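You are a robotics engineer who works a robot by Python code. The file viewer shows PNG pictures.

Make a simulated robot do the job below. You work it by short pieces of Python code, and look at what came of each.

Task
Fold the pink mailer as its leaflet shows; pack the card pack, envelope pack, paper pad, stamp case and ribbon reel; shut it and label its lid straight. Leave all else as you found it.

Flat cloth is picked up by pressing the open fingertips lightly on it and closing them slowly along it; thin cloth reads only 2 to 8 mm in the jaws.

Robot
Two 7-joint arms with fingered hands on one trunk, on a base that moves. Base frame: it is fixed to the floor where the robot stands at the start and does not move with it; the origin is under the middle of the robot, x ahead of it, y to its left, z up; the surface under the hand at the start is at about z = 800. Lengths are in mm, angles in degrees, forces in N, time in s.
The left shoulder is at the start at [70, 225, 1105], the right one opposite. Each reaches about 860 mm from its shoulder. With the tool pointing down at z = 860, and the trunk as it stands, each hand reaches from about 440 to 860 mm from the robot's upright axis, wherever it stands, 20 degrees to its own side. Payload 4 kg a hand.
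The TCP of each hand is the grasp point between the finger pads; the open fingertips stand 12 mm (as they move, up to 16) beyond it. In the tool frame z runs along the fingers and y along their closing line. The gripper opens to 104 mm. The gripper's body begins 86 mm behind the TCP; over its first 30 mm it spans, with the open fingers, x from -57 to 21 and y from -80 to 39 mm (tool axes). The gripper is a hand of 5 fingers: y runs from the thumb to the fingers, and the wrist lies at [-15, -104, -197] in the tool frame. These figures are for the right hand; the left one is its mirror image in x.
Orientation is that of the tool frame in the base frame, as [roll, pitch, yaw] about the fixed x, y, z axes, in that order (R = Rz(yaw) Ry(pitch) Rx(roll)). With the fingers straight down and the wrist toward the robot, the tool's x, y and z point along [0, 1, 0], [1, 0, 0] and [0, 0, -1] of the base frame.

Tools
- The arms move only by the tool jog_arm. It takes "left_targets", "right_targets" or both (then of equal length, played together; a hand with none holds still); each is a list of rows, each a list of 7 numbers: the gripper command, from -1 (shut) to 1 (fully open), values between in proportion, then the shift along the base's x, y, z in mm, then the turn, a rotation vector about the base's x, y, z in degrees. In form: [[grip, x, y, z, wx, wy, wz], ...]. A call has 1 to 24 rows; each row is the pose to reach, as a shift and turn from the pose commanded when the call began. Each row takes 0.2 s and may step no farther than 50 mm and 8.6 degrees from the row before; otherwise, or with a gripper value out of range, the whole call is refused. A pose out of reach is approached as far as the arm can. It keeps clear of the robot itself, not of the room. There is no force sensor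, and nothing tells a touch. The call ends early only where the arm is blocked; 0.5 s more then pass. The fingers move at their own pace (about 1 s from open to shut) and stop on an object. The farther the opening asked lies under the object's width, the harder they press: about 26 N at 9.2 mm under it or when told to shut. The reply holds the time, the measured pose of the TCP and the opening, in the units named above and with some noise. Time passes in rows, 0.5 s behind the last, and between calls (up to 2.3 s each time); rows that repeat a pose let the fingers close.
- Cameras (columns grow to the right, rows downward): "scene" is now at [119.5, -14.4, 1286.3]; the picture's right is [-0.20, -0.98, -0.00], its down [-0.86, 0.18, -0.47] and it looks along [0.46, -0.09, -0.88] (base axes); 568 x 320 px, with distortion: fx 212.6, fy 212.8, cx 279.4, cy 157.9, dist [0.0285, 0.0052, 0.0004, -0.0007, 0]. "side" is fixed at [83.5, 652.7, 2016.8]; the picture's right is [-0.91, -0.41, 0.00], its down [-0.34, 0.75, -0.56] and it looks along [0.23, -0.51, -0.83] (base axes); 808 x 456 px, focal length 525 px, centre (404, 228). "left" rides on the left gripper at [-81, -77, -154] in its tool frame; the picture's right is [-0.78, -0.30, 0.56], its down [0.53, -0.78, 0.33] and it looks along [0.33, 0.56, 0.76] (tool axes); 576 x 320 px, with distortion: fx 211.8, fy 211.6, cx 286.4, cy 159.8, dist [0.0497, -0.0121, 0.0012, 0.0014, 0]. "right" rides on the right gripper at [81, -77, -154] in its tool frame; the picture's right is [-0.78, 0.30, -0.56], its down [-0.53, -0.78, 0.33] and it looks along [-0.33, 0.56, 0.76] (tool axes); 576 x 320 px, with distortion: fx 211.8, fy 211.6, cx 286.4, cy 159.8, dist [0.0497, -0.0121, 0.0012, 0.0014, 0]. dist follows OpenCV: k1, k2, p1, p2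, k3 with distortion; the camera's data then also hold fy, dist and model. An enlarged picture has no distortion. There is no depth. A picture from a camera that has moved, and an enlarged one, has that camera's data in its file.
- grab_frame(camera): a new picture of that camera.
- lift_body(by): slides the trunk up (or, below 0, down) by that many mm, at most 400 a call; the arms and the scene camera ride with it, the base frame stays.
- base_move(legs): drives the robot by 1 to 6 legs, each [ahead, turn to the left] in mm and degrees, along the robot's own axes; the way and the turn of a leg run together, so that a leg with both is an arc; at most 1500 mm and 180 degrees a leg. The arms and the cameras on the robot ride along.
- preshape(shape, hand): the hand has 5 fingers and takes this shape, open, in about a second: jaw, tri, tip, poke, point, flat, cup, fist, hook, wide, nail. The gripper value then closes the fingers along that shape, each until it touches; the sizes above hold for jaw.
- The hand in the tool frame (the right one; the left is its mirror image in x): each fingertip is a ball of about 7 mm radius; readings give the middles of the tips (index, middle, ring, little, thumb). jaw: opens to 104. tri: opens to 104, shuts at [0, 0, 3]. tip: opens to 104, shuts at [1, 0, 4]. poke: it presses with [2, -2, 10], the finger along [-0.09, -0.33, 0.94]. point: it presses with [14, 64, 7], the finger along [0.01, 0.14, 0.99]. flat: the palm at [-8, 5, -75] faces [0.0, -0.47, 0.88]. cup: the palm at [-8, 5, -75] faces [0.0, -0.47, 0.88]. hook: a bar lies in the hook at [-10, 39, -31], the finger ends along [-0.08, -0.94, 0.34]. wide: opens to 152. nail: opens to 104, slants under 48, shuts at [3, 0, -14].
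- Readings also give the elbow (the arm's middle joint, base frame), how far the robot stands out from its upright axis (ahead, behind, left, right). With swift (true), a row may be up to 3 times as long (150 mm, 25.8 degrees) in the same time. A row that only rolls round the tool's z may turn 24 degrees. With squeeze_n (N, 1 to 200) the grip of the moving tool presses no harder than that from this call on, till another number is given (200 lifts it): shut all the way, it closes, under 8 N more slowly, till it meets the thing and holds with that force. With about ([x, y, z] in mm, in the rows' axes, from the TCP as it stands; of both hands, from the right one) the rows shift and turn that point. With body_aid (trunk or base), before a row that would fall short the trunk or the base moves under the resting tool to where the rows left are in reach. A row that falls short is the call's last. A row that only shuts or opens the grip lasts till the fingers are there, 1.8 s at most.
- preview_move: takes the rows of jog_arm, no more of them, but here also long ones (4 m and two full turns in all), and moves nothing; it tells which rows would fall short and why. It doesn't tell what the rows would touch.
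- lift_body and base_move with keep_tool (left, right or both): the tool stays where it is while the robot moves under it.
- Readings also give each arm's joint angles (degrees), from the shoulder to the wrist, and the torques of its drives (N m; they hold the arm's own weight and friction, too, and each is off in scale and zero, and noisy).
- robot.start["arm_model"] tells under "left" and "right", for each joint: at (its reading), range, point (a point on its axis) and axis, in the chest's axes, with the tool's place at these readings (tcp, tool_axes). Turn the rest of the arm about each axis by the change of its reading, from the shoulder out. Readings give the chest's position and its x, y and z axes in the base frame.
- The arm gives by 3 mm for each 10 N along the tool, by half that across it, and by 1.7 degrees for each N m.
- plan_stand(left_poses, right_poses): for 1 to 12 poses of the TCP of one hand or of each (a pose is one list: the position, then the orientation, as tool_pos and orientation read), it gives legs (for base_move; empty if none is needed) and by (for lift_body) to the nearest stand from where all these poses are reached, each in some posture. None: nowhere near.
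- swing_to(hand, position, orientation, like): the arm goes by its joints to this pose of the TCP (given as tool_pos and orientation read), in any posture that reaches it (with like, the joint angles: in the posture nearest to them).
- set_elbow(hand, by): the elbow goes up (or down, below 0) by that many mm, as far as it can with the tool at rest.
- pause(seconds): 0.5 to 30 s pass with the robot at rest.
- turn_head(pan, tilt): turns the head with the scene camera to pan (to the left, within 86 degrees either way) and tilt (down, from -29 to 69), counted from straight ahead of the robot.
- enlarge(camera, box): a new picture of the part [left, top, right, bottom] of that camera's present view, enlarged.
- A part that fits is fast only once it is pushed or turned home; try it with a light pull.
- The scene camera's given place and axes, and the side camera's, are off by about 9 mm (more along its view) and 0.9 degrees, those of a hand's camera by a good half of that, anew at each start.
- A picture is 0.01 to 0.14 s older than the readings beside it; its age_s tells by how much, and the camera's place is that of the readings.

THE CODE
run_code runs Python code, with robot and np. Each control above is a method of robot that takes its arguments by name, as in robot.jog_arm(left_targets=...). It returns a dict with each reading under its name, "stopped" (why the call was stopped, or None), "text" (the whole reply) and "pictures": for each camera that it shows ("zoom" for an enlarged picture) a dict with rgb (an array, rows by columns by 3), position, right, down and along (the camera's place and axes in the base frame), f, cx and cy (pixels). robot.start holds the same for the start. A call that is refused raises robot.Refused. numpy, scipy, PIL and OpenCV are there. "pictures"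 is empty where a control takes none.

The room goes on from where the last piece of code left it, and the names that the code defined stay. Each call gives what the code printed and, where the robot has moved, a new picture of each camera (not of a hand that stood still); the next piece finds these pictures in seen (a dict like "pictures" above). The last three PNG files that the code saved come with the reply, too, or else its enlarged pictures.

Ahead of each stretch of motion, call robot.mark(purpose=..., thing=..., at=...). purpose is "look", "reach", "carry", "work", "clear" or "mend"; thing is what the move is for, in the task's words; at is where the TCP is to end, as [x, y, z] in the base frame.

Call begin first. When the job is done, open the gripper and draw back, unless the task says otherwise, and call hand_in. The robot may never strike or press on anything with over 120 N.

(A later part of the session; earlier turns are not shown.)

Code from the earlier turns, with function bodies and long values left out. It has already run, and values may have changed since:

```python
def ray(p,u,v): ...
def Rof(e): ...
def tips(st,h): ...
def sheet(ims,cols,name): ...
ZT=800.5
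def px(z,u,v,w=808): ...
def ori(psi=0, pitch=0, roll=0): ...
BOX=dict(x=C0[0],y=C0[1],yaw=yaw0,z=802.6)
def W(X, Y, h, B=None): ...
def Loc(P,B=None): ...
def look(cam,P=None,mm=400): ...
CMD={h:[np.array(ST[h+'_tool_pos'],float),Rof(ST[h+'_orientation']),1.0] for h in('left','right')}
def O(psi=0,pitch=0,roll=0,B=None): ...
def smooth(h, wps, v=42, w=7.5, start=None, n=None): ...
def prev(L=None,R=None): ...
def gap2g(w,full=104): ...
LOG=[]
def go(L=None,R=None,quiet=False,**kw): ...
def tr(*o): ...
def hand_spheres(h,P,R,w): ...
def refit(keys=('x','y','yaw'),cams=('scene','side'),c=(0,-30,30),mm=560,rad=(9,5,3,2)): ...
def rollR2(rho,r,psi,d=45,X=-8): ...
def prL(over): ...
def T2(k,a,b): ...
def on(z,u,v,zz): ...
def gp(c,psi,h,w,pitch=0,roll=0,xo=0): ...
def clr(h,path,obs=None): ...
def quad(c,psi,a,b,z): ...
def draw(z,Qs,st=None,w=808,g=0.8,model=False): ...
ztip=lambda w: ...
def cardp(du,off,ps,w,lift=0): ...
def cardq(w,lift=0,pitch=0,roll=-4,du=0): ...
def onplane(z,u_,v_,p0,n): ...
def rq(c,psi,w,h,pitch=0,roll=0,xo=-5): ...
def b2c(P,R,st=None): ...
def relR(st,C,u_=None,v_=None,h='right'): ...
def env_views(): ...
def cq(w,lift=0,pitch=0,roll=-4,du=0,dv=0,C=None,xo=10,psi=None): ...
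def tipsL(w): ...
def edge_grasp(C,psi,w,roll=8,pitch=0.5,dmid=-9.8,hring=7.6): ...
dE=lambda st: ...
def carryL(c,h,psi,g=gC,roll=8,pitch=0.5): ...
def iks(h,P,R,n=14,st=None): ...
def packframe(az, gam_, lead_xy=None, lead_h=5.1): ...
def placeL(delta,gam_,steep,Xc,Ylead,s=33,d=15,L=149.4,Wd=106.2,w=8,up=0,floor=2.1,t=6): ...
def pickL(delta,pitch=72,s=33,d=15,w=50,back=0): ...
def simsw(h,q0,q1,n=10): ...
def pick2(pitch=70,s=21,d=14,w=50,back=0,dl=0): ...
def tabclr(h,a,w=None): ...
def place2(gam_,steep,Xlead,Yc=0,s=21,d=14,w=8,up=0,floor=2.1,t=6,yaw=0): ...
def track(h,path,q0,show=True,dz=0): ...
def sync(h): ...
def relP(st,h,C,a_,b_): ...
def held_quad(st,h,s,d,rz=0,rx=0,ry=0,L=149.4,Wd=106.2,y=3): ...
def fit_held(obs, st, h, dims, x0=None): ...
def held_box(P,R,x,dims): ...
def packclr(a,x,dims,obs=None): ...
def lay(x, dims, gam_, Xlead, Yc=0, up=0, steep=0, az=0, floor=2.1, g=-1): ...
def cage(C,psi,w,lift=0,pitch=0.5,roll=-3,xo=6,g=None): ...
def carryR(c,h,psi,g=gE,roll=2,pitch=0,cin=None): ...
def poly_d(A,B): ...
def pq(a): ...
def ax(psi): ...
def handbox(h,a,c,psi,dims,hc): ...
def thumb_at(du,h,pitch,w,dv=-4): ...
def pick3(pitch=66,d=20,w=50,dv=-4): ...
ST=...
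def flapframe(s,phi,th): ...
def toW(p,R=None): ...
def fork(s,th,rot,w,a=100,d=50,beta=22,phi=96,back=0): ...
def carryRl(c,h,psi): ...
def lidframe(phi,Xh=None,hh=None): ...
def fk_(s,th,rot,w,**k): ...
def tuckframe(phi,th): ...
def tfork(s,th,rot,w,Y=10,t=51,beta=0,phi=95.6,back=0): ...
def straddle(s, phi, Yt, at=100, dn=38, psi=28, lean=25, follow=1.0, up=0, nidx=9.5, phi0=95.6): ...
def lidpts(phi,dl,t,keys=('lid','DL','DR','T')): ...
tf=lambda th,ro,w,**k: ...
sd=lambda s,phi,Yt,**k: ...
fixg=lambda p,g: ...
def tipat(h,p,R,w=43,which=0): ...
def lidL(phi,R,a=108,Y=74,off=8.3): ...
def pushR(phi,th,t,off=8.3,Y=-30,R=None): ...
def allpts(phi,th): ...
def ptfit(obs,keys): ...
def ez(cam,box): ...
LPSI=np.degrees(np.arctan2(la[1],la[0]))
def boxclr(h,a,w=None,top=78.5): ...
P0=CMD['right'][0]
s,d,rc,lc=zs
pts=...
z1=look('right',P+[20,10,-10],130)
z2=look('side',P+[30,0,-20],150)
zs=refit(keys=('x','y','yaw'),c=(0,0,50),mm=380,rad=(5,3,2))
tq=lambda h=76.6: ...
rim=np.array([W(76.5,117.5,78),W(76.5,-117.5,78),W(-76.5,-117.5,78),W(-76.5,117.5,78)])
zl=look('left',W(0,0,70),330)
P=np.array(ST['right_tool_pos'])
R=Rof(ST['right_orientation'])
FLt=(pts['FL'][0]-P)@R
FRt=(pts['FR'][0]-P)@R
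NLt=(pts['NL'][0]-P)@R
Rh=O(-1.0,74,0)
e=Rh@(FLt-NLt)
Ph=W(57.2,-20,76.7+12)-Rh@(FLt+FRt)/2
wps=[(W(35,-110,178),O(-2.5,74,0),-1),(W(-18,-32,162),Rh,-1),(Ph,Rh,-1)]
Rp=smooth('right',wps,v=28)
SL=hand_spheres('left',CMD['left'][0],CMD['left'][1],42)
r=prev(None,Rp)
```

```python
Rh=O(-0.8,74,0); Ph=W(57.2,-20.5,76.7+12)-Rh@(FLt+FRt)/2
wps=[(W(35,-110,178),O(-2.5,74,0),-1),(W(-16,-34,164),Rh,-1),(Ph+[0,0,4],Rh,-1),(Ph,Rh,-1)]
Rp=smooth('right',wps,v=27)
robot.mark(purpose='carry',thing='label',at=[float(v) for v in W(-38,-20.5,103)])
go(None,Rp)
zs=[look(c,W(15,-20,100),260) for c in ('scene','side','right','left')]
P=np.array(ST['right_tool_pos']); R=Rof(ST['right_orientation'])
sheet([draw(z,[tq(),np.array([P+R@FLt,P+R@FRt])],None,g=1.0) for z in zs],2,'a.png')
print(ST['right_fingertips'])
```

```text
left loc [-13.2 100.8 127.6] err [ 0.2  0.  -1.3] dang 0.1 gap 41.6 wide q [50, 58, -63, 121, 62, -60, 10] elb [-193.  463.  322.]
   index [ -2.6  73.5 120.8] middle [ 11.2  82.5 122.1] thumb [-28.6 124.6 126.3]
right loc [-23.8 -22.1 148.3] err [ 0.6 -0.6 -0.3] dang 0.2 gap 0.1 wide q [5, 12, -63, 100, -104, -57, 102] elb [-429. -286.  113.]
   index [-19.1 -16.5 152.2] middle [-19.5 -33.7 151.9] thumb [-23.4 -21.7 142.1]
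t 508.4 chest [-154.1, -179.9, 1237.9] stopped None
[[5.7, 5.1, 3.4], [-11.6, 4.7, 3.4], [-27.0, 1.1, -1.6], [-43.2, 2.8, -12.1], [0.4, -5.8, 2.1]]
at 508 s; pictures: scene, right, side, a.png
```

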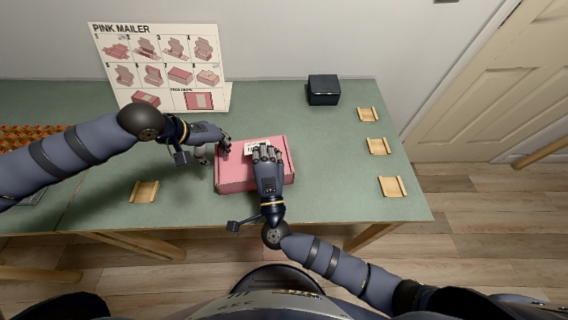

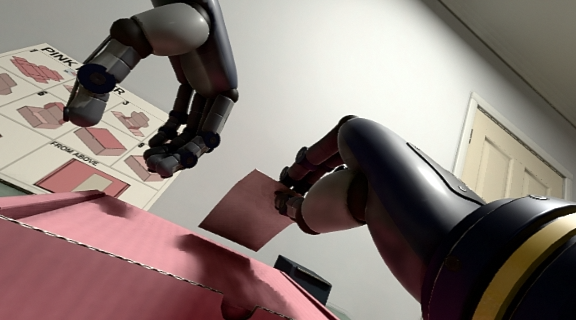

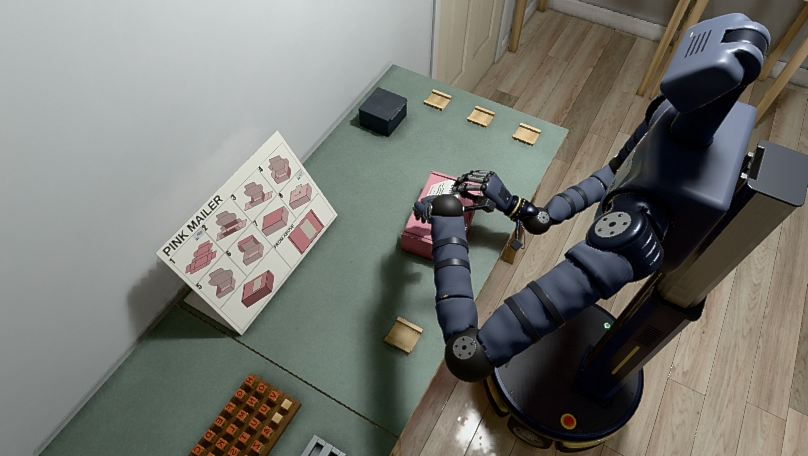

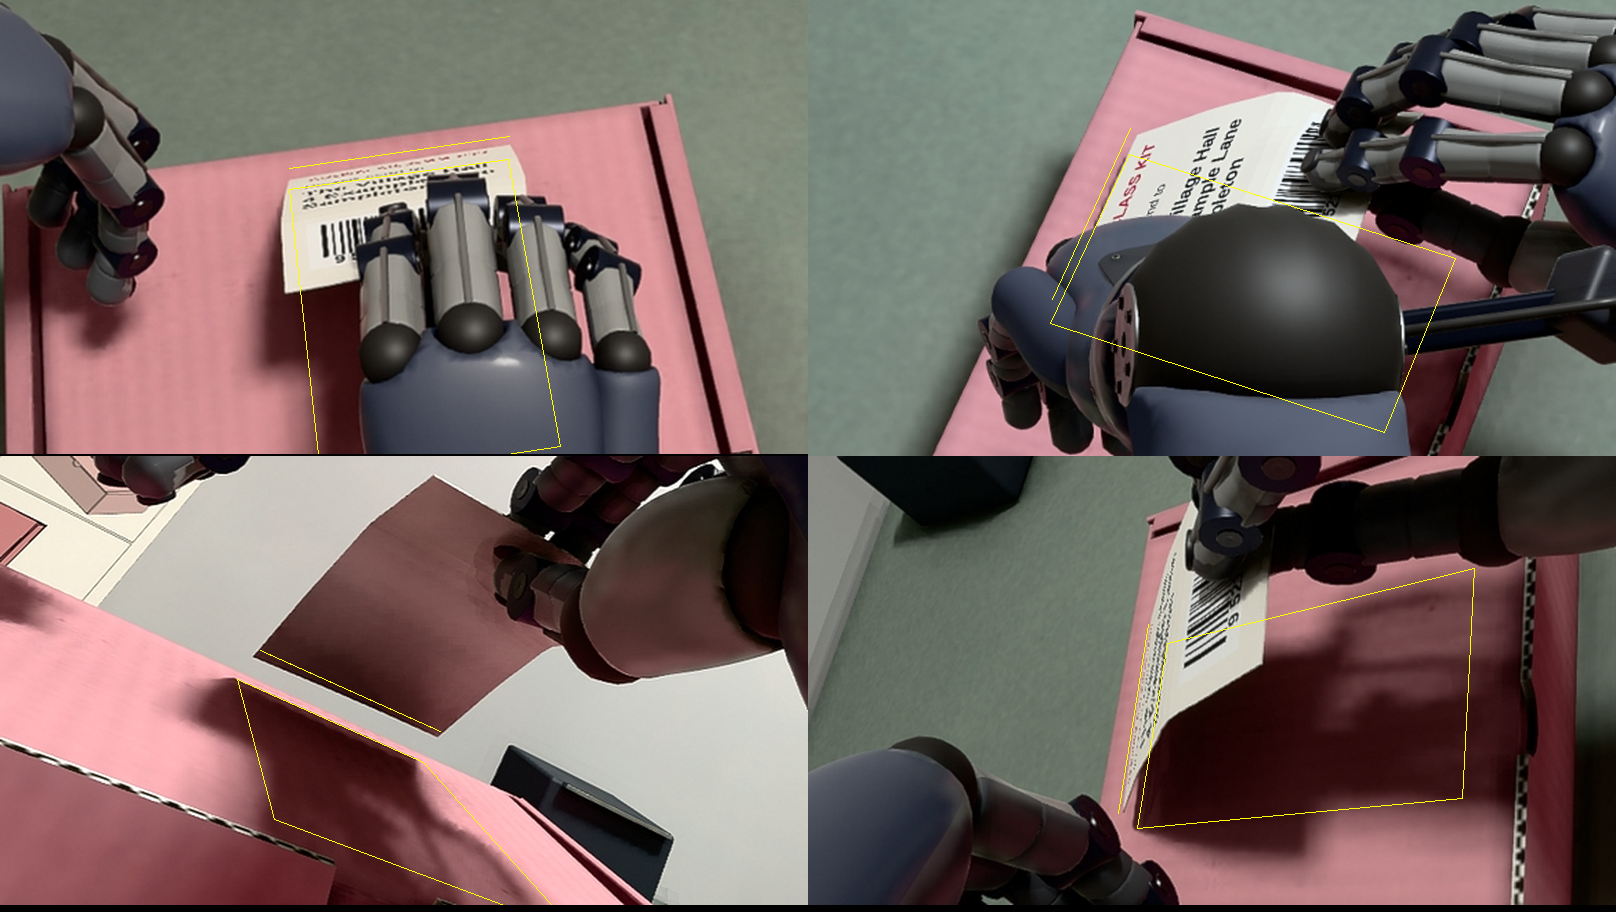

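```python
s,d,rc,lc=zs
pts={'FL':tr((s,289,180),(rc,253,201),(lc,316,353)),'FR':tr((s,511,145),(d,328,136),(rc,438,281)),'NL':tr((s,286,293),(rc,434,20),(lc,454,208)),'BL':tr((s,280,232),(lc,360,266),(rc,374,64))}
for k,(q,e) in pts.items(): print(k,Loc(q).round(1),np.round(e,1),'tool',((q-P)@R).round(1))
# lid's back edge and right spine as the same cameras see them
for z,uv in ((s,[(160,170),(640,102)]),(d,[(326,30),(135,440)])):
    print([Loc(on(z,u,v,ZT+76.8)).round(1) for u,v in uv])
print('corner',[Loc(on(s,670,96,ZT+78)).round(1),Loc(on(d,329,11,ZT+78)).round(1)])
```

```text
FL [55.  16.7 86.2] [1.  1.5 2.3] tool [ 40.1 -37.9  92.3]
FR [ 55.7 -58.6  86.8] [0.5 0.2 0.4] tool [-35.2 -37.   94. ]
NL [-36.   17.2 151.8] [1.  0.9 1.5] tool [ 39.1  -0.1 -13.2]
BL [ -2.9  18.2 138.6] [2.2 2.3 0.3] tool [40.6 -3.6 22.2]
[array([73. , 61.4, 76.8]), array([  74.7, -107.8,   76.8])]
[array([  74.3, -109.9,   76.8]), array([73.1, 74.2, 76.8])]
corner [array([  74.7, -118.6,   78. ]), array([  75.9, -117.4,   78. ])]
at 508 s; pictures: none, as the robot has not moved
```

```python
Yc=Loc(CMD['right'][0])[1]+0.4
tab=[(-24.2,143,74),(-24.2,139,74),(-29.0,133,74),(-33.0,127,73),(-37.8,117,71),(-40.0,109,69),(-41.0,104,68)]
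Rp=[(W(X,Yc,h),O(-0.8,p,0),-1) for X,h,p in tab]
print([boxclr('right',a) for a in Rp],[tabclr('right',a)[0] for a in Rp])
r=prev(None,Rp)
if not any('short' in k for k in r) and min(boxclr('right',a)[0] for a in Rp)>0:
    robot.mark(purpose='carry',thing='label',at=[float(v) for v in Rp[-1][0]])
    go(None,Rp)
    zs=[look(c,W(5,-20,85),240) for c in ('scene','side','right','left')]
    sheet([draw(z,[tq()],None,g=1.0) for z in zs],2,'a.png')
    print(ST['right_fingertips'])
```

```text
[(36.9, 38), (33.0, 38), (27.0, 34), (21.4, 34), (12.2, 34), (5.1, 34), (0.5, 34)] [67.2, 63.7, 60.9, 61.6, 62.2, 62.2, 61.3]
every row is in reach
right fingertips at the last pose, as now bent (base frame): [[302.0, -181.0, 908.0], [303.0, -198.0, 908.0], [297.0, -214.0, 906.0], [288.0, -230.0, 911.0], [297.0, -187.0, 898.0]]
left loc [-13.1 100.8 127.5] err [ 0.3  0.  -1.4] dang 0.1 gap 41.6 wide q [50, 58, -63, 121, 62, -60, 10] elb [-193.  463.  322.]
   index [ -2.5  73.5 120.7] middle [ 11.3  82.5 122. ] thumb [-28.5 124.6 126.2]
right loc [-41.8 -21.6 103.5] err [-0.8 -0.5 -0.5] dang 0.3 gap 0.1 wide q [2, 13, -63, 98, -102, -57, 103] elb [-448. -283.  112.]
   index [-36.7 -16.  107. ] middle [-37.  -33.3 106.6] thumb [-42.1 -21.2  97.3]
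t 510.2 chest [-154.0, -180.0, 1237.9] stopped None
[[5.7, 5.1, 3.4], [-11.6, 4.7, 3.4], [-27.0, 1.1, -1.6], [-43.2, 2.8, -12.1], [0.4, -5.8, 2.1]]
at 510 s; pictures: scene, right, side, a.png
```

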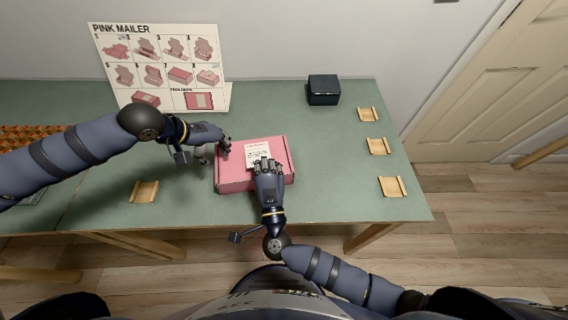

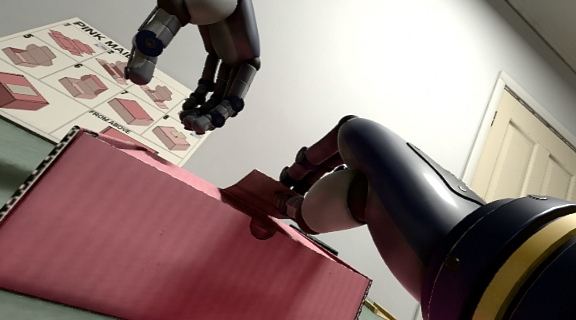

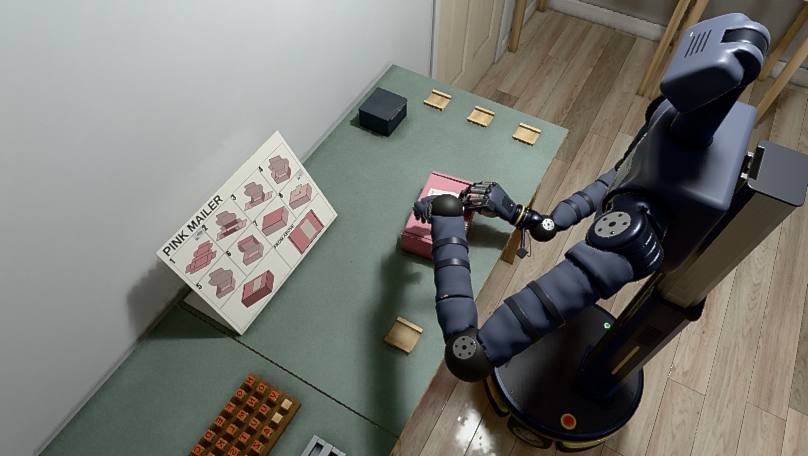

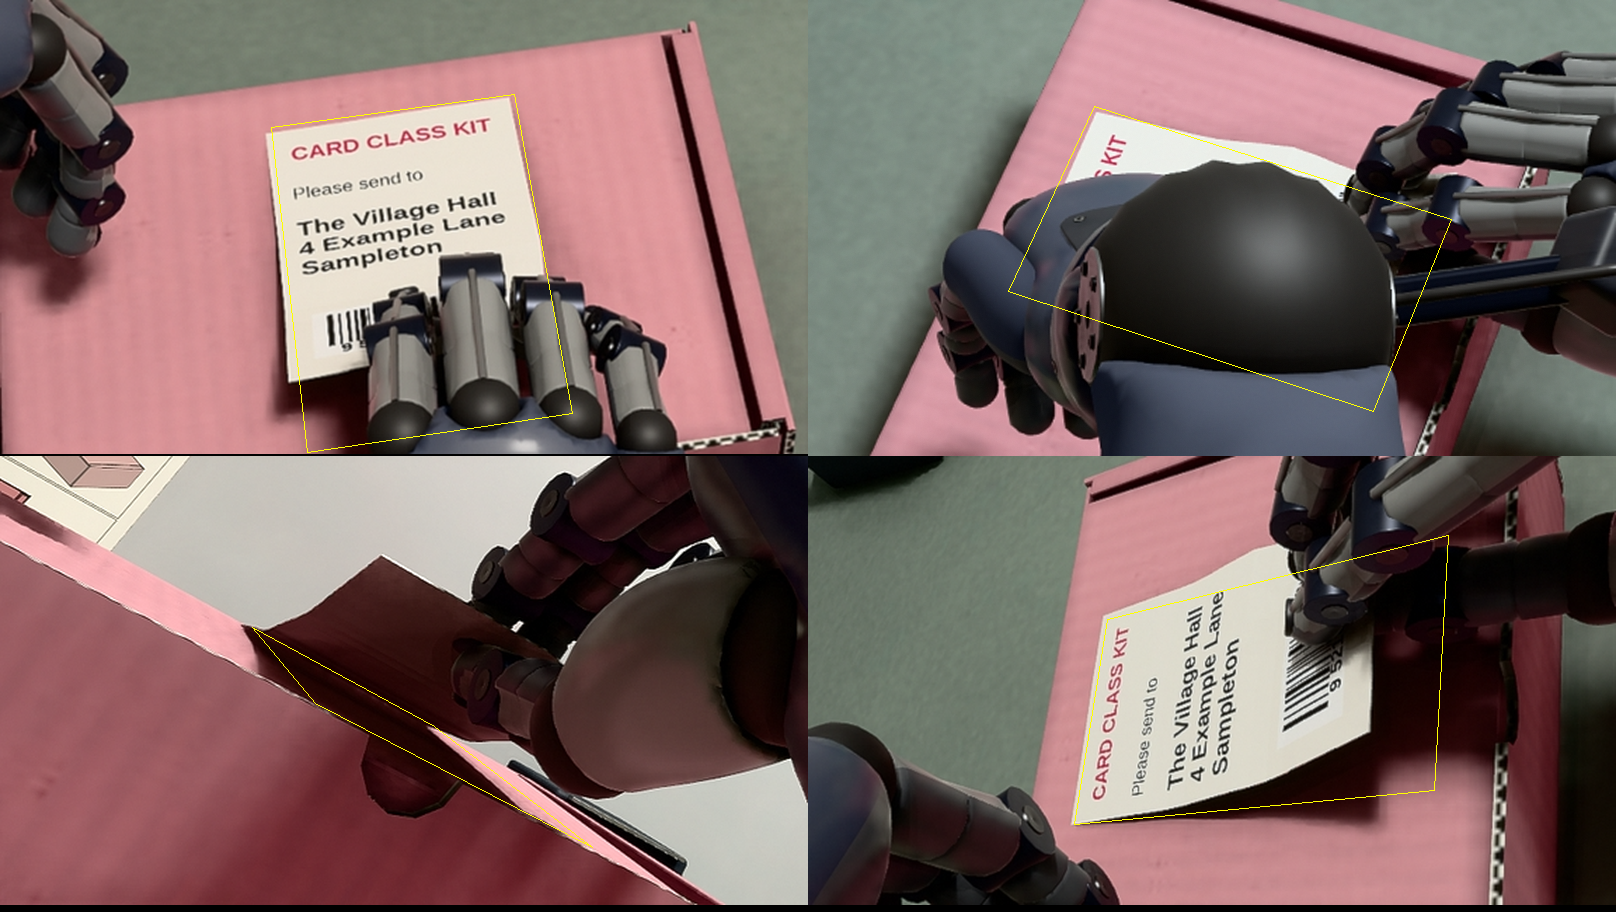

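```python
Rl=O(-55,-9,1)
a1=tipat('left',(12,40,124),O(-57,-5,1)); a2=tipat('left',(31,-16,104),Rl); a3=tipat('left',(32,-23,88),Rl)
L=smooth('left',[a1,a2,a3],v=26)+[tipat('left',(32,-23,h),Rl) for h in (84,81.8,80.2)]
SR=hand_spheres('right',CMD['right'][0],CMD['right'][1],0)
print(len(L),clr('left',L,SR),[boxclr('left',a) for a in L])
o=track('left',L,ST['left_joint angles'])
r=prev(L)
print([Loc(L[-1][0]+L[-1][1]@np.array(t)).round(1).tolist() for t in ST['left_fingertips']])
```

```text
8 [65.6, 54.3, 48.2, 49.0, 40.5, 40.3, 40.0, 39.8] [(38.2, 0), (37.2, 0), (31.2, 0), (21.0, 0), (1.9, 0), (-2.1, 0), (-4.3, 0), (-5.9, 0)]
[330 -84 931] [ 52  53 -64 118  61 -64  12] 0.0 26
[ 340 -105  931] [ 54  48 -65 115  59 -67  14] 0.0 29
[ 349 -129  925] [ 56  42 -67 111  58 -69  16] 0.0 33
[ 356 -149  916] [ 57  38 -69 107  56 -70  17] 0.0 37
[ 359 -159  897] [ 57  36 -70 104  55 -69  18] 0.0 40
[ 359 -159  893] [ 56  36 -71 104  54 -68  18] 0.0 40
[ 359 -159  891] [ 56  36 -71 104  54 -68  18] 0.0 40
[ 359 -159  889] [ 57  36 -71 103  54 -67  18] 0.0 41
every row is in reach
left fingertips at the last pose, as now bent (base frame): [[372.0, -186.0, 879.0], [386.0, -176.0, 880.0], [398.0, -166.0, 884.0], [414.0, -160.0, 896.0], [342.0, -137.0, 890.0]]
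[[32.7, -23.4, 78.9], [46.1, -13.8, 80.2], [59.9, -5.8, 84.4], [75.8, -0.7, 96.0], [4.6, 25.6, 90.3]]
at 510 s; pictures: scene, side
```

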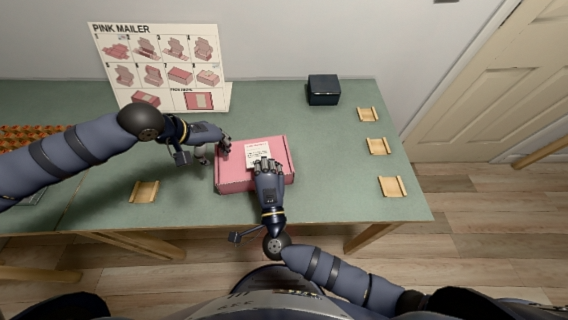

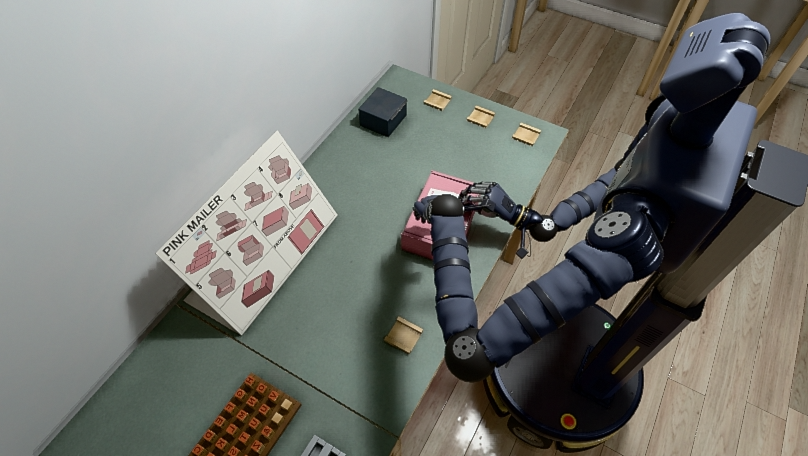

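```python
L=smooth('left',[a1,a2,tipat('left',(32,-23,91),Rl)],v=25)+[tipat('left',(32,-23,h),Rl) for h in (86,83.3,81.5)]
Pr,Rr,_=CMD['right']; fw=W(1,0,0)-W(0,0,0)
Rp=[(Pr,Rr,-1)]*(len(L)-3)+[(Pr+fw*k,Rr,-1) for k in (0.6,1.0,1.0)]
robot.mark(purpose='work',thing='label',at=[float(v) for v in L[-1][0]])
tq0=np.array(ST['left_joint torques']) if 'left_joint torques' in ST else None
print([k for k in ST if 'torq' in k])
go(L,Rp)
zs=[look(c,W(5,-20,85),240) for c in ('scene','side','right','left')]
sheet([draw(z,[tq()],None,g=1.0) for z in zs],2,'a.png')
print(ST['left_fingertips'])
```

```text
['left_joint torques', 'right_joint torques']
left loc [22.4  0.1 91.3] err [ 1.2 -2.6  1.3] dang 0.5 gap 43.8 wide q [55, 35, -69, 104, 54, -68, 17] elb [-127.  355.  280.]
   index [ 33.1 -25.4  83.9] middle [ 46.6 -16.1  84. ] thumb [ 5.8 23.  92.7]
right loc [-42.  -22.1 103.4] err [-2.  -1.  -0.6] dang 0.2 gap 0.1 wide q [2, 13, -63, 98, -102, -57, 103] elb [-448. -283.  111.]
   index [-36.9 -16.5 106.9] middle [-37.2 -33.8 106.5] thumb [-42.2 -21.7  97.2]
t 512.1 chest [-154.5, -180.1, 1237.8] stopped None
[[-5.9, 27.8, 3.2], [10.5, 27.9, 3.4], [26.9, 29.4, 0.1], [43.0, 32.5, -11.8], [-0.5, -28.2, 2.8]]
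at 512 s; pictures: scene, left, side, a.png
```

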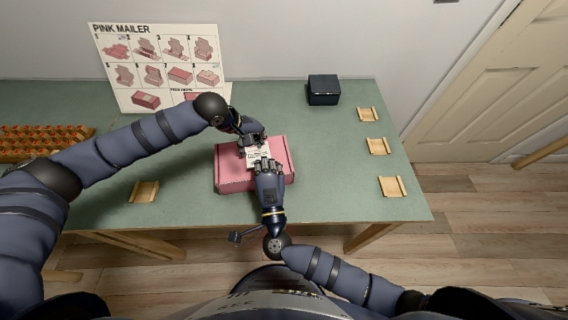

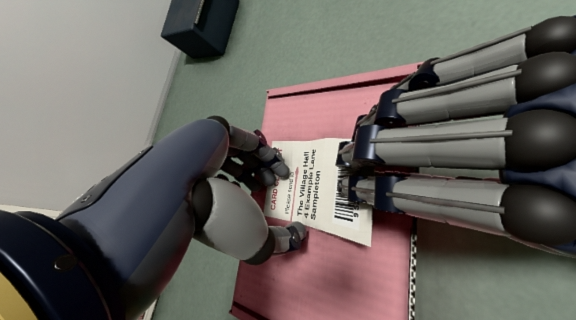

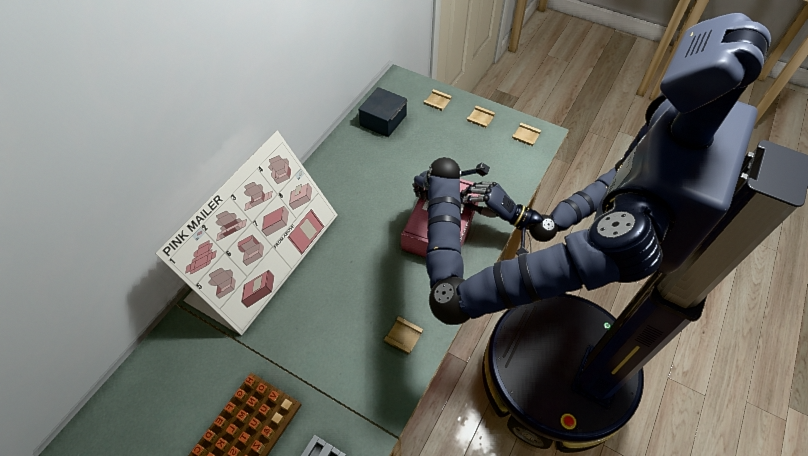

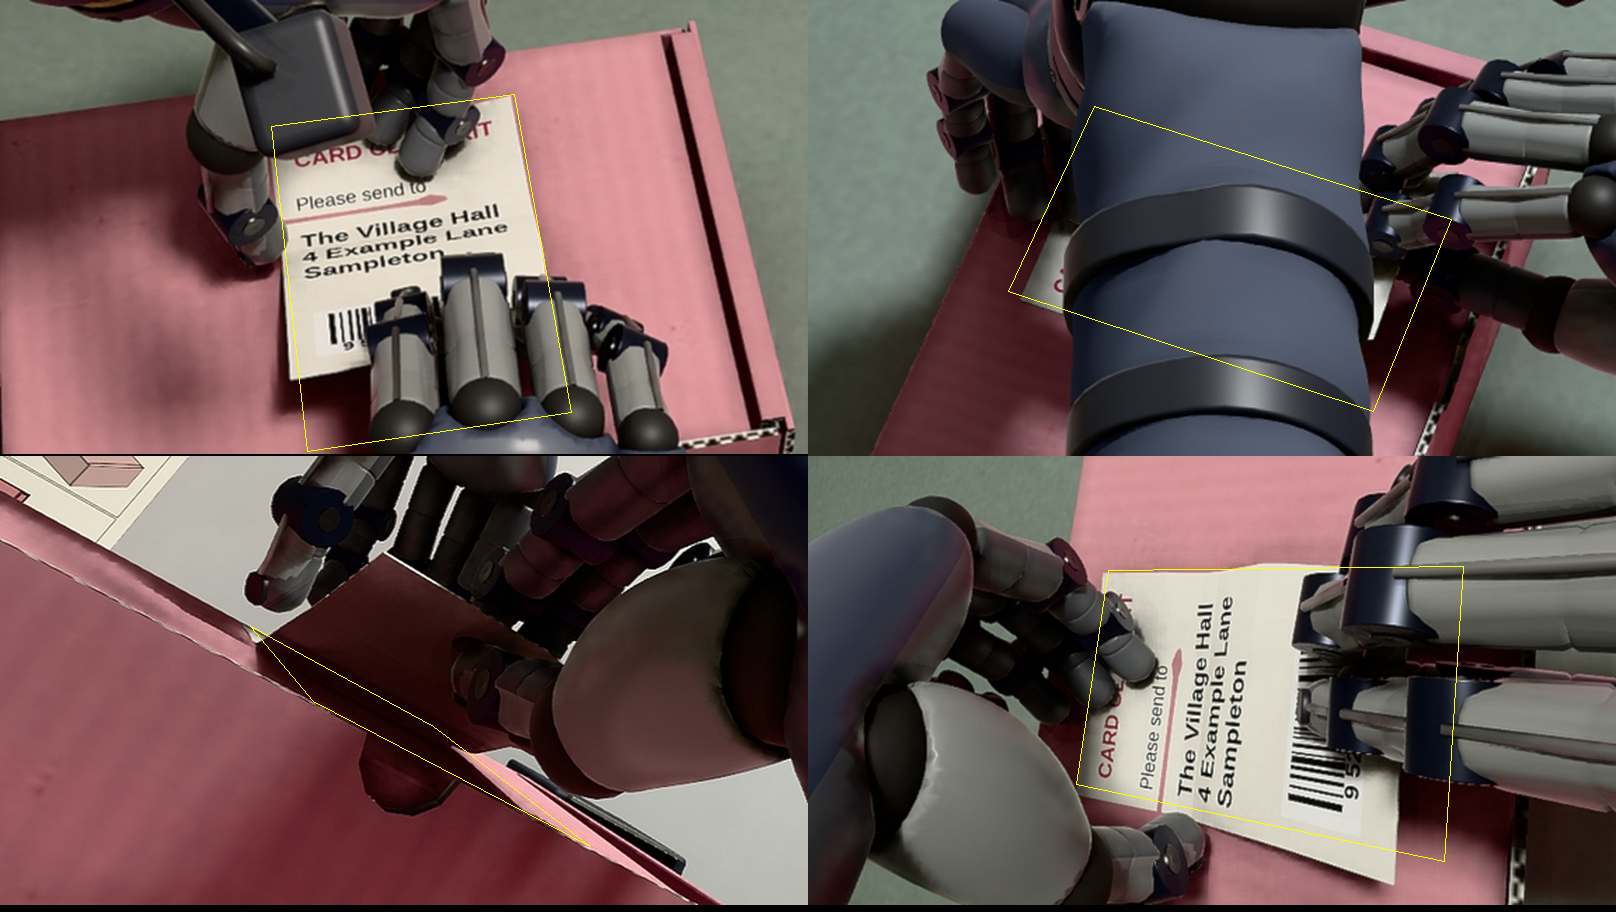

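```python
g=lambda w: gap2g(w,152)
R68=O(-0.8,68,0)
Rp=[(W(-39.5,Yc,107),R68,g(6)),(W(-39,Yc,110),R68,g(14)),(W(-39,Yc,110.5),R68,g(14)),(W(-46,Yc,110.5),O(-0.8,67,0),g(14)),(W(-60,Yc,110.5),O(-0.8,66,0),g(14))]
Rp+=smooth('right',[(W(-95,Yc-6,114),O(-0.8,64,0),g(18)),(W(-135,-75,140),O(2,56,0),g(50)),(W(-140,-170,170),O(4,50,0),g(80))],v=34,start=Rp[-1])
SL=hand_spheres('left',CMD['left'][0],CMD['left'][1],42)
print([boxclr('right',a)[0] for a in Rp],clr('right',Rp,SL),[tabclr('right',a)[0] for a in Rp])
o=track('right',Rp,ST['right_joint angles'])
r=prev(None,Rp)
```

```text
[1.5, 1.9, 2.4, 2.9, 6.5, 20.5, 49.1, 72.1, 80.5, 90.7, 110.3] [38.0, 35.3, 35.2, 39.5, 49.4, 73.2, 73.2, 78.6, 90.4, 111.0, 138.6] [63.4, 66.0, 66.4, 72.4, 81.6, 84.8, 93.1, 103.2, 110.8, 117.7, 123.8]
[ 299 -186  908] [   3   13  -64   99 -100  -58  102] 0.0 36
[ 300 -186  910] [  4  13 -65  99 -99 -58 101] 0.0 36
[ 300 -186  911] [  5  14 -66  99 -98 -59 101] 0.0 37
[ 293 -187  911] [  4  14 -66 101 -97 -59  99] 0.0 37
[ 279 -187  911] [  3  15 -67 103 -96 -60  98] 0.0 38
[ 246 -195  914] [ -1  18 -69 109 -96 -62  94] 0.0 35
[ 221 -215  925] [ -5  23 -68 118 -92 -60  89] 0.0 26
[ 207 -244  940] [ -7  30 -66 127 -84 -58  83] 0.0 17
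[ 207 -273  951] [ -8  35 -62 133 -78 -57  81] 0.0 11
[ 207 -305  961] [ -8  42 -59 138 -71 -56  81] 0.0 6
[ 207 -340  970] [  9  55 -75 138 -71 -66  95] 20.8 6
every row is in reach
right fingertips at the last pose, as now bent (base frame): [[212.0, -334.0, 972.0], [214.0, -351.0, 972.0], [209.0, -368.0, 972.0], [204.0, -385.0, 980.0], [204.0, -341.0, 965.0]]
at 512 s; pictures: scene, side
```

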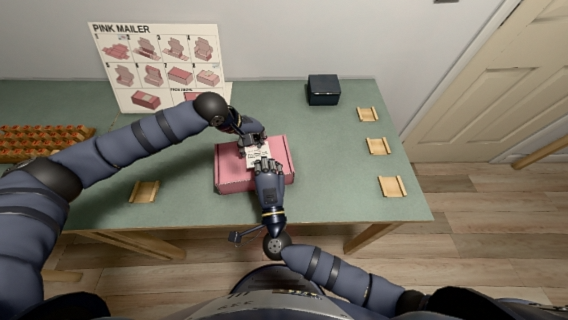

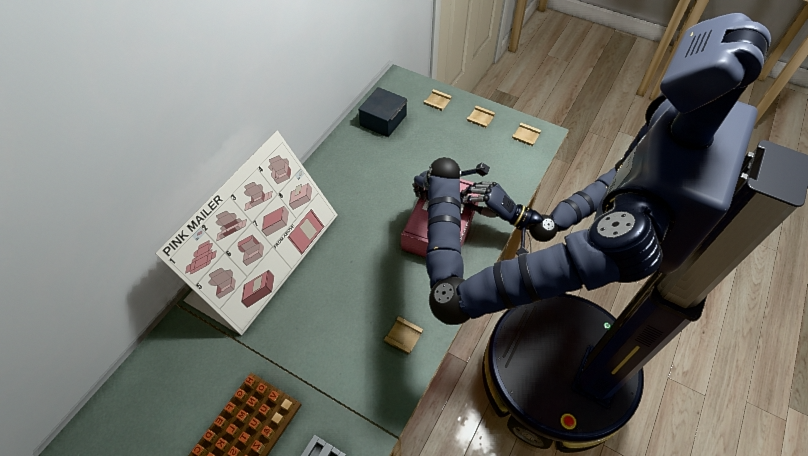

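```python
Rp=Rp[:5]+smooth('right',[(W(-95,Yc-6,114),O(-0.8,63,0),g(20)),(W(-128,-70,128),O(4,52,0),g(50))],v=32,start=Rp[4])
print([boxclr('right',a)[0] for a in Rp]); r=prev(None,Rp)
if not any('short' in k for k in r):
    robot.mark(purpose='clear',thing='label',at=[float(v) for v in Rp[-1][0]])
    go(None,Rp)
    zs=[look(c,W(-10,-20,80),240) for c in ('scene','side','right','left')]
    sheet([draw(z,[tq()],None,g=1.0) for z in zs],2,'a.png')
    print(ST['left_fingertips'])
```

```text
[1.5, 1.9, 2.4, 2.9, 6.5, 18.3, 41.3, 64.0]
every row is in reach
right fingertips at the last pose, as now bent (base frame): [[218.0, -234.0, 930.0], [220.0, -251.0, 930.0], [216.0, -267.0, 930.0], [210.0, -284.0, 938.0], [211.0, -241.0, 923.0]]
left loc [21.4  1.2 92.5] err [ 0.2 -1.4  2.5] dang 0.5 gap 43.5 wide q [55, 35, -69, 104, 54, -68, 17] elb [-127.  355.  283.]
   index [ 32.6 -25.5  85.4] middle [ 46.1 -14.4  83.9] thumb [ 4.8 24.2 93.9]
right loc [-129.8  -71.9  126.2] err [-1.8 -1.9 -1.8] dang 0.2 gap 51.3 wide q [-11, 28, -60, 128, -78, -51, 79] elb [-528. -354.  141.]
   index [-107.6  -64.1  149.2] middle [-107.2  -81.8  149.3] thumb [-148.7  -72.6   97.6]
t 514.8 chest [-156.9, -180.2, 1238.8] stopped None
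[[-6.1, 29.0, 2.7], [11.3, 27.9, 4.7], [26.9, 29.4, 0.1], [43.0, 32.5, -11.8], [-0.5, -28.2, 2.8]]
at 515 s; pictures: scene, right, side, a.png
```

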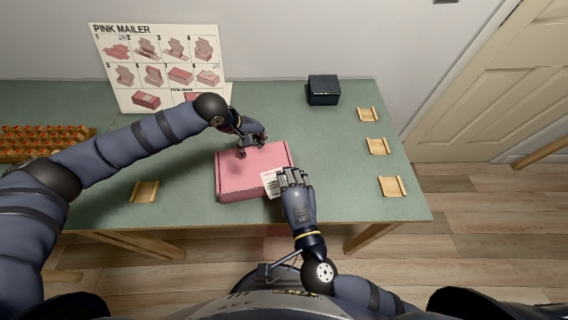

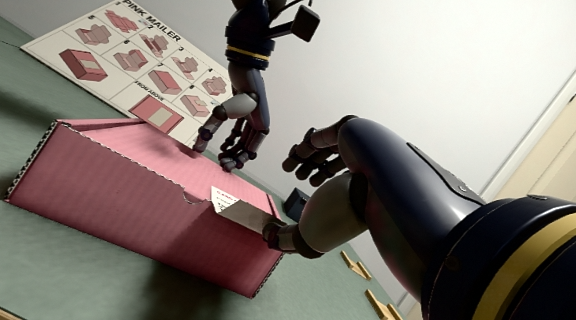

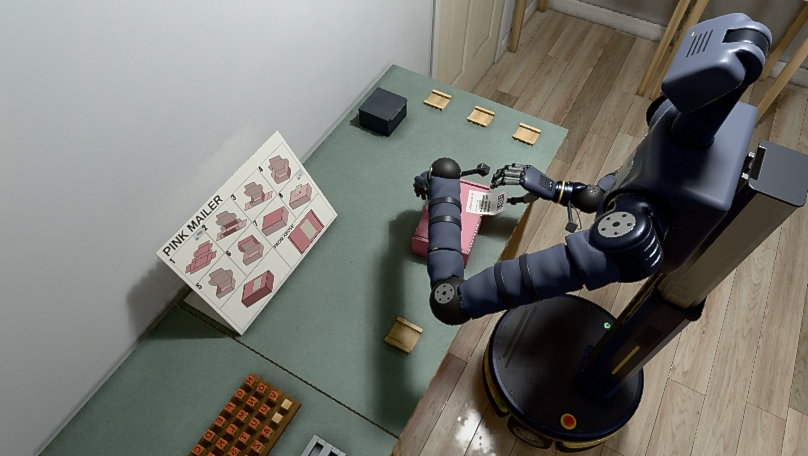

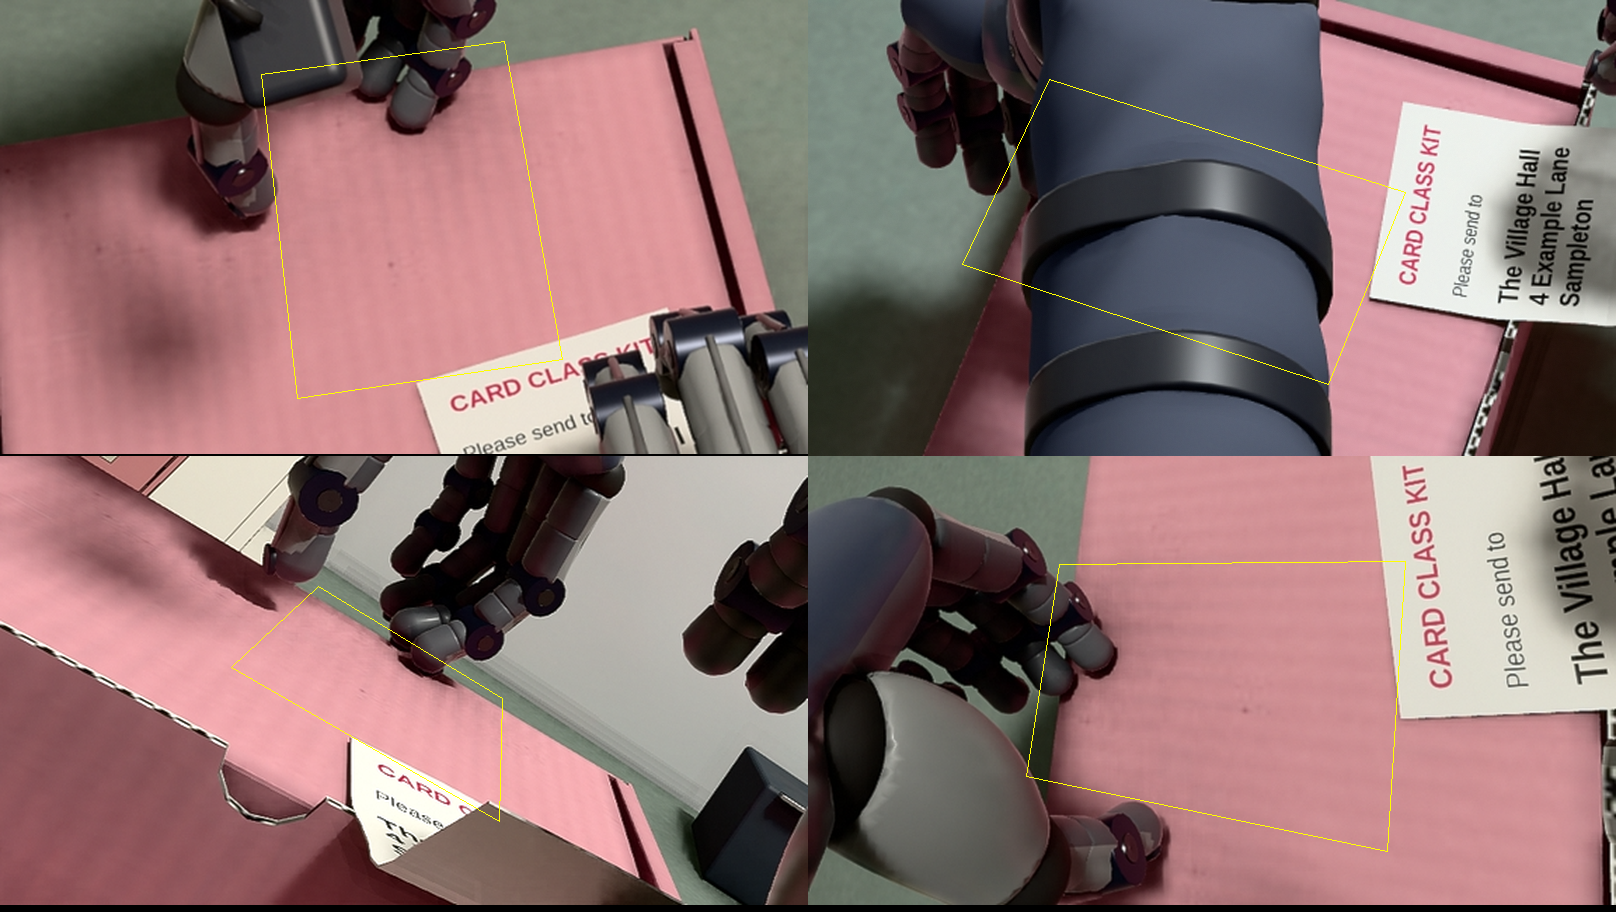

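```python
th=tips(ST,'right')[4]
z1=look('right',th+[15,0,0],130); z2=look('side',th+[35,0,0],190); z3=look('left',th+[35,0,0],200); z4=look('scene',th+[35,0,0],220)
sheet([draw(z,[],ST,g=0.6,w=1000) for z in (z1,z2,z3,z4)],2,'a.png')
print(ST['right_fingertips'],ST['right_joint torques'],ST['text'][:1500])
```

```text
[[6.3, 32.1, 3.8], [-11.3, 31.7, 3.1], [-27.1, 31.7, -0.1], [-42.4, 34.1, -12.3], [0.6, -34.2, 2.6]] [2.46, -0.16, 1.26, 6.41, -0.81, 0.18, -0.03] time_s: 514.8
left_tool_pos: [358.9, -160.7, 893.0]
left_orientation: [-171.5, -0.9, 37.8]
left_finger_gap: 43.5
left_shape: wide
left_fingertips: [[-6.1, 29.0, 2.7], [11.3, 27.9, 4.7], [26.9, 29.4, 0.1], [43.0, 32.5, -11.8], [-0.5, -28.2, 2.8]]
left_joint angles: [55.0, 35.1, -68.9, 103.5, 53.8, -68.4, 16.8]
left_joint torques: [12.41, 1.04, 4.15, 0.66, -0.59, 0.36, 0.04]
left_elbow: [191.4, 184.5, 1083.9]
right_tool_pos: [211.9, -241.9, 926.7]
right_orientation: [127.9, -0.1, 97.0]
right_finger_gap: 51.3
right_shape: wide
right_fingertips: [[6.3, 32.1, 3.8], [-11.3, 31.7, 3.1], [-27.1, 31.7, -0.1], [-42.4, 34.1, -12.3], [0.6, -34.2, 2.6]]
right_joint angles: [-11.1, 27.7, -59.5, 127.5, -78.4, -51.2, 79.0]
right_joint torques: [2.46, -0.16, 1.26, 6.41, -0.81, 0.18, -0.03]
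right_elbow: [-170.1, -544.7, 941.8]
right joints allow a turn about the tool's z of: [70.0, -240.0]
trunk travel left (down, up): [-732.0, 208.0]
robot x, y, heading: [-156.4, -181.4, -6.2]
stands out: [582.0, 270.0, 473.0, 437.0]
chest position: [-156.9, -180.2, 1238.8]
chest axes: [[0.9942, -0.1072, 0.0011], [0.1072, 0.9942, -0.0001], [-0.0011, 0.0002, 1.0]]
head pan, tilt: [-0.1, 57.0]
at 515 s; pictures: a.png
```

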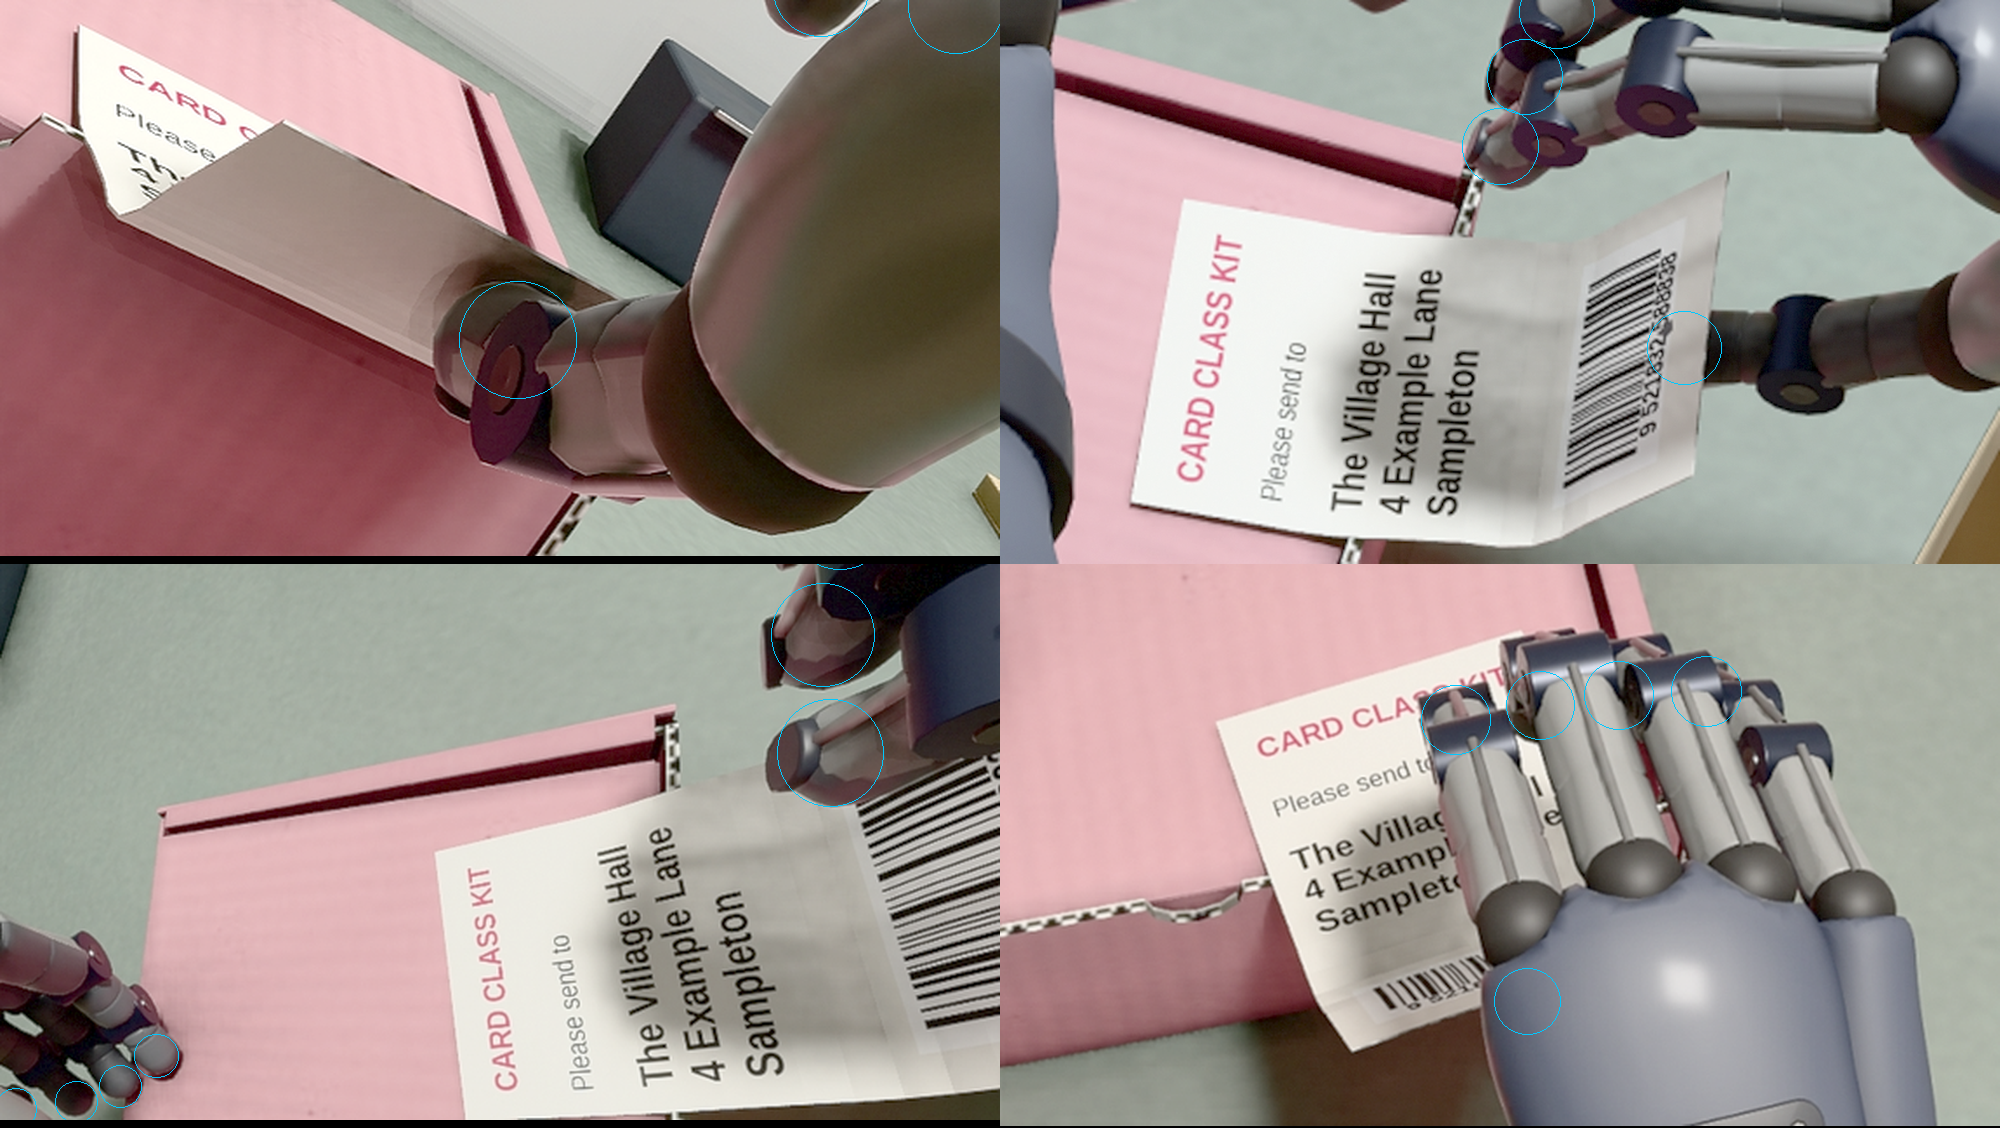

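```python
k=0.808
def T4(*o): return tr(*[(z,u*k,v*k) for z,u,v in o])
pts={'NL':T4((z1,283,121),(z2,694,473),(z4,352,1052-564)),'BL':T4((z1,122,216),(z2,535,545),(z4,317,996-564)),'FL':T4((z1,79,25),(z2,131,503),(z4,216,721-564)),'FR':T4((z2,183,199),(z3,435,852-564),(z4,523,632-564))}
for kk,(q,e) in pts.items(): print(kk,Loc(q).round(1),np.round(e,1))
NL,BL,FLp,FRp=[pts[kk][0] for kk in('NL','BL','FL','FR')]
wv=(FRp-FLp)/np.linalg.norm(FRp-FLp); av=(BL-NL); print('tab len',np.linalg.norm(av)); av-=wv*(av@wv); av/=np.linalg.norm(av); nv=np.cross(wv,av); print('slope',np.degrees(np.arcsin(-av[2])),'n',nv.round(2),'yaw',np.degrees(np.arctan2(wv[0],-wv[1])))
print('thumb in tab frame',((th-NL)@np.c_[av,wv,nv]).round(1))
print('NR by ray',)
o,dv=ray(z2,*px(z2,728*k,171*k)[1:]); t=((NL-o)@nv)/(dv@nv); print(((o+t*dv-NL)@np.c_[av,wv,nv]).round(1))
for st in LOG[-5:]: print(st['time_s'],st['left_joint torques'],st['right_joint torques'])
BOX0=dict(BOX); BOX['x']-=22; BOX['yaw']+=1.5
zs=refit(keys=('x','y','yaw'),c=(0,0,50),mm=380,rad=(10,6,3,2))
sheet([draw(z,[],None,g=1.0,model=True) for z in zs],2,'a.png')
```

```text
NL [-158.9  -33.4  110.2] [1.5 1.  0.6]
BL [-133.8  -28.6   82. ] [1.2 0.6 0.8]
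FL [-58.7 -15.4  74.9] [1.2 0.6 0.8]
FR [-45.9 -91.5  73.9] [0.1 0.2 0.1]
tab len 38.05243145539522
slope 47.851786746765406 n [0.73 0.15 0.67] yaw 12.651477678594867
thumb in tab frame [11.3 40.5 -5.5]
NR by ray
[ 0.5 75.6  0. ]
506.3 [11.28, 4.02, 6.38, 2.05, -0.06, 0.77, 0.08] [10.52, 1.3, 3.72, 6.06, -0.71, -0.53, 0.03]
508.4 [11.29, 4.16, 6.12, 1.72, -0.09, 0.78, 0.01] [5.82, -2.82, 1.53, 7.12, -0.7, -0.19, 0.0]
510.2 [11.28, 4.07, 6.76, 2.12, -0.07, 0.75, 0.1] [4.9, -2.72, 1.37, 6.99, -0.75, -0.24, -0.04]
512.1 [11.11, 1.63, 4.41, 2.24, 0.03, 0.05, 0.07] [4.96, -2.84, 1.06, 7.09, -0.8, -0.27, -0.07]
514.8 [12.41, 1.04, 4.15, 0.66, -0.59, 0.36, 0.04] [2.46, -0.16, 1.26, 6.41, -0.81, 0.18, -0.03]
n [95, 119] med 0.66
{'x': 310.1, 'y': -165.3, 'yaw': 6.2}
at 515 s; pictures: a.png
```

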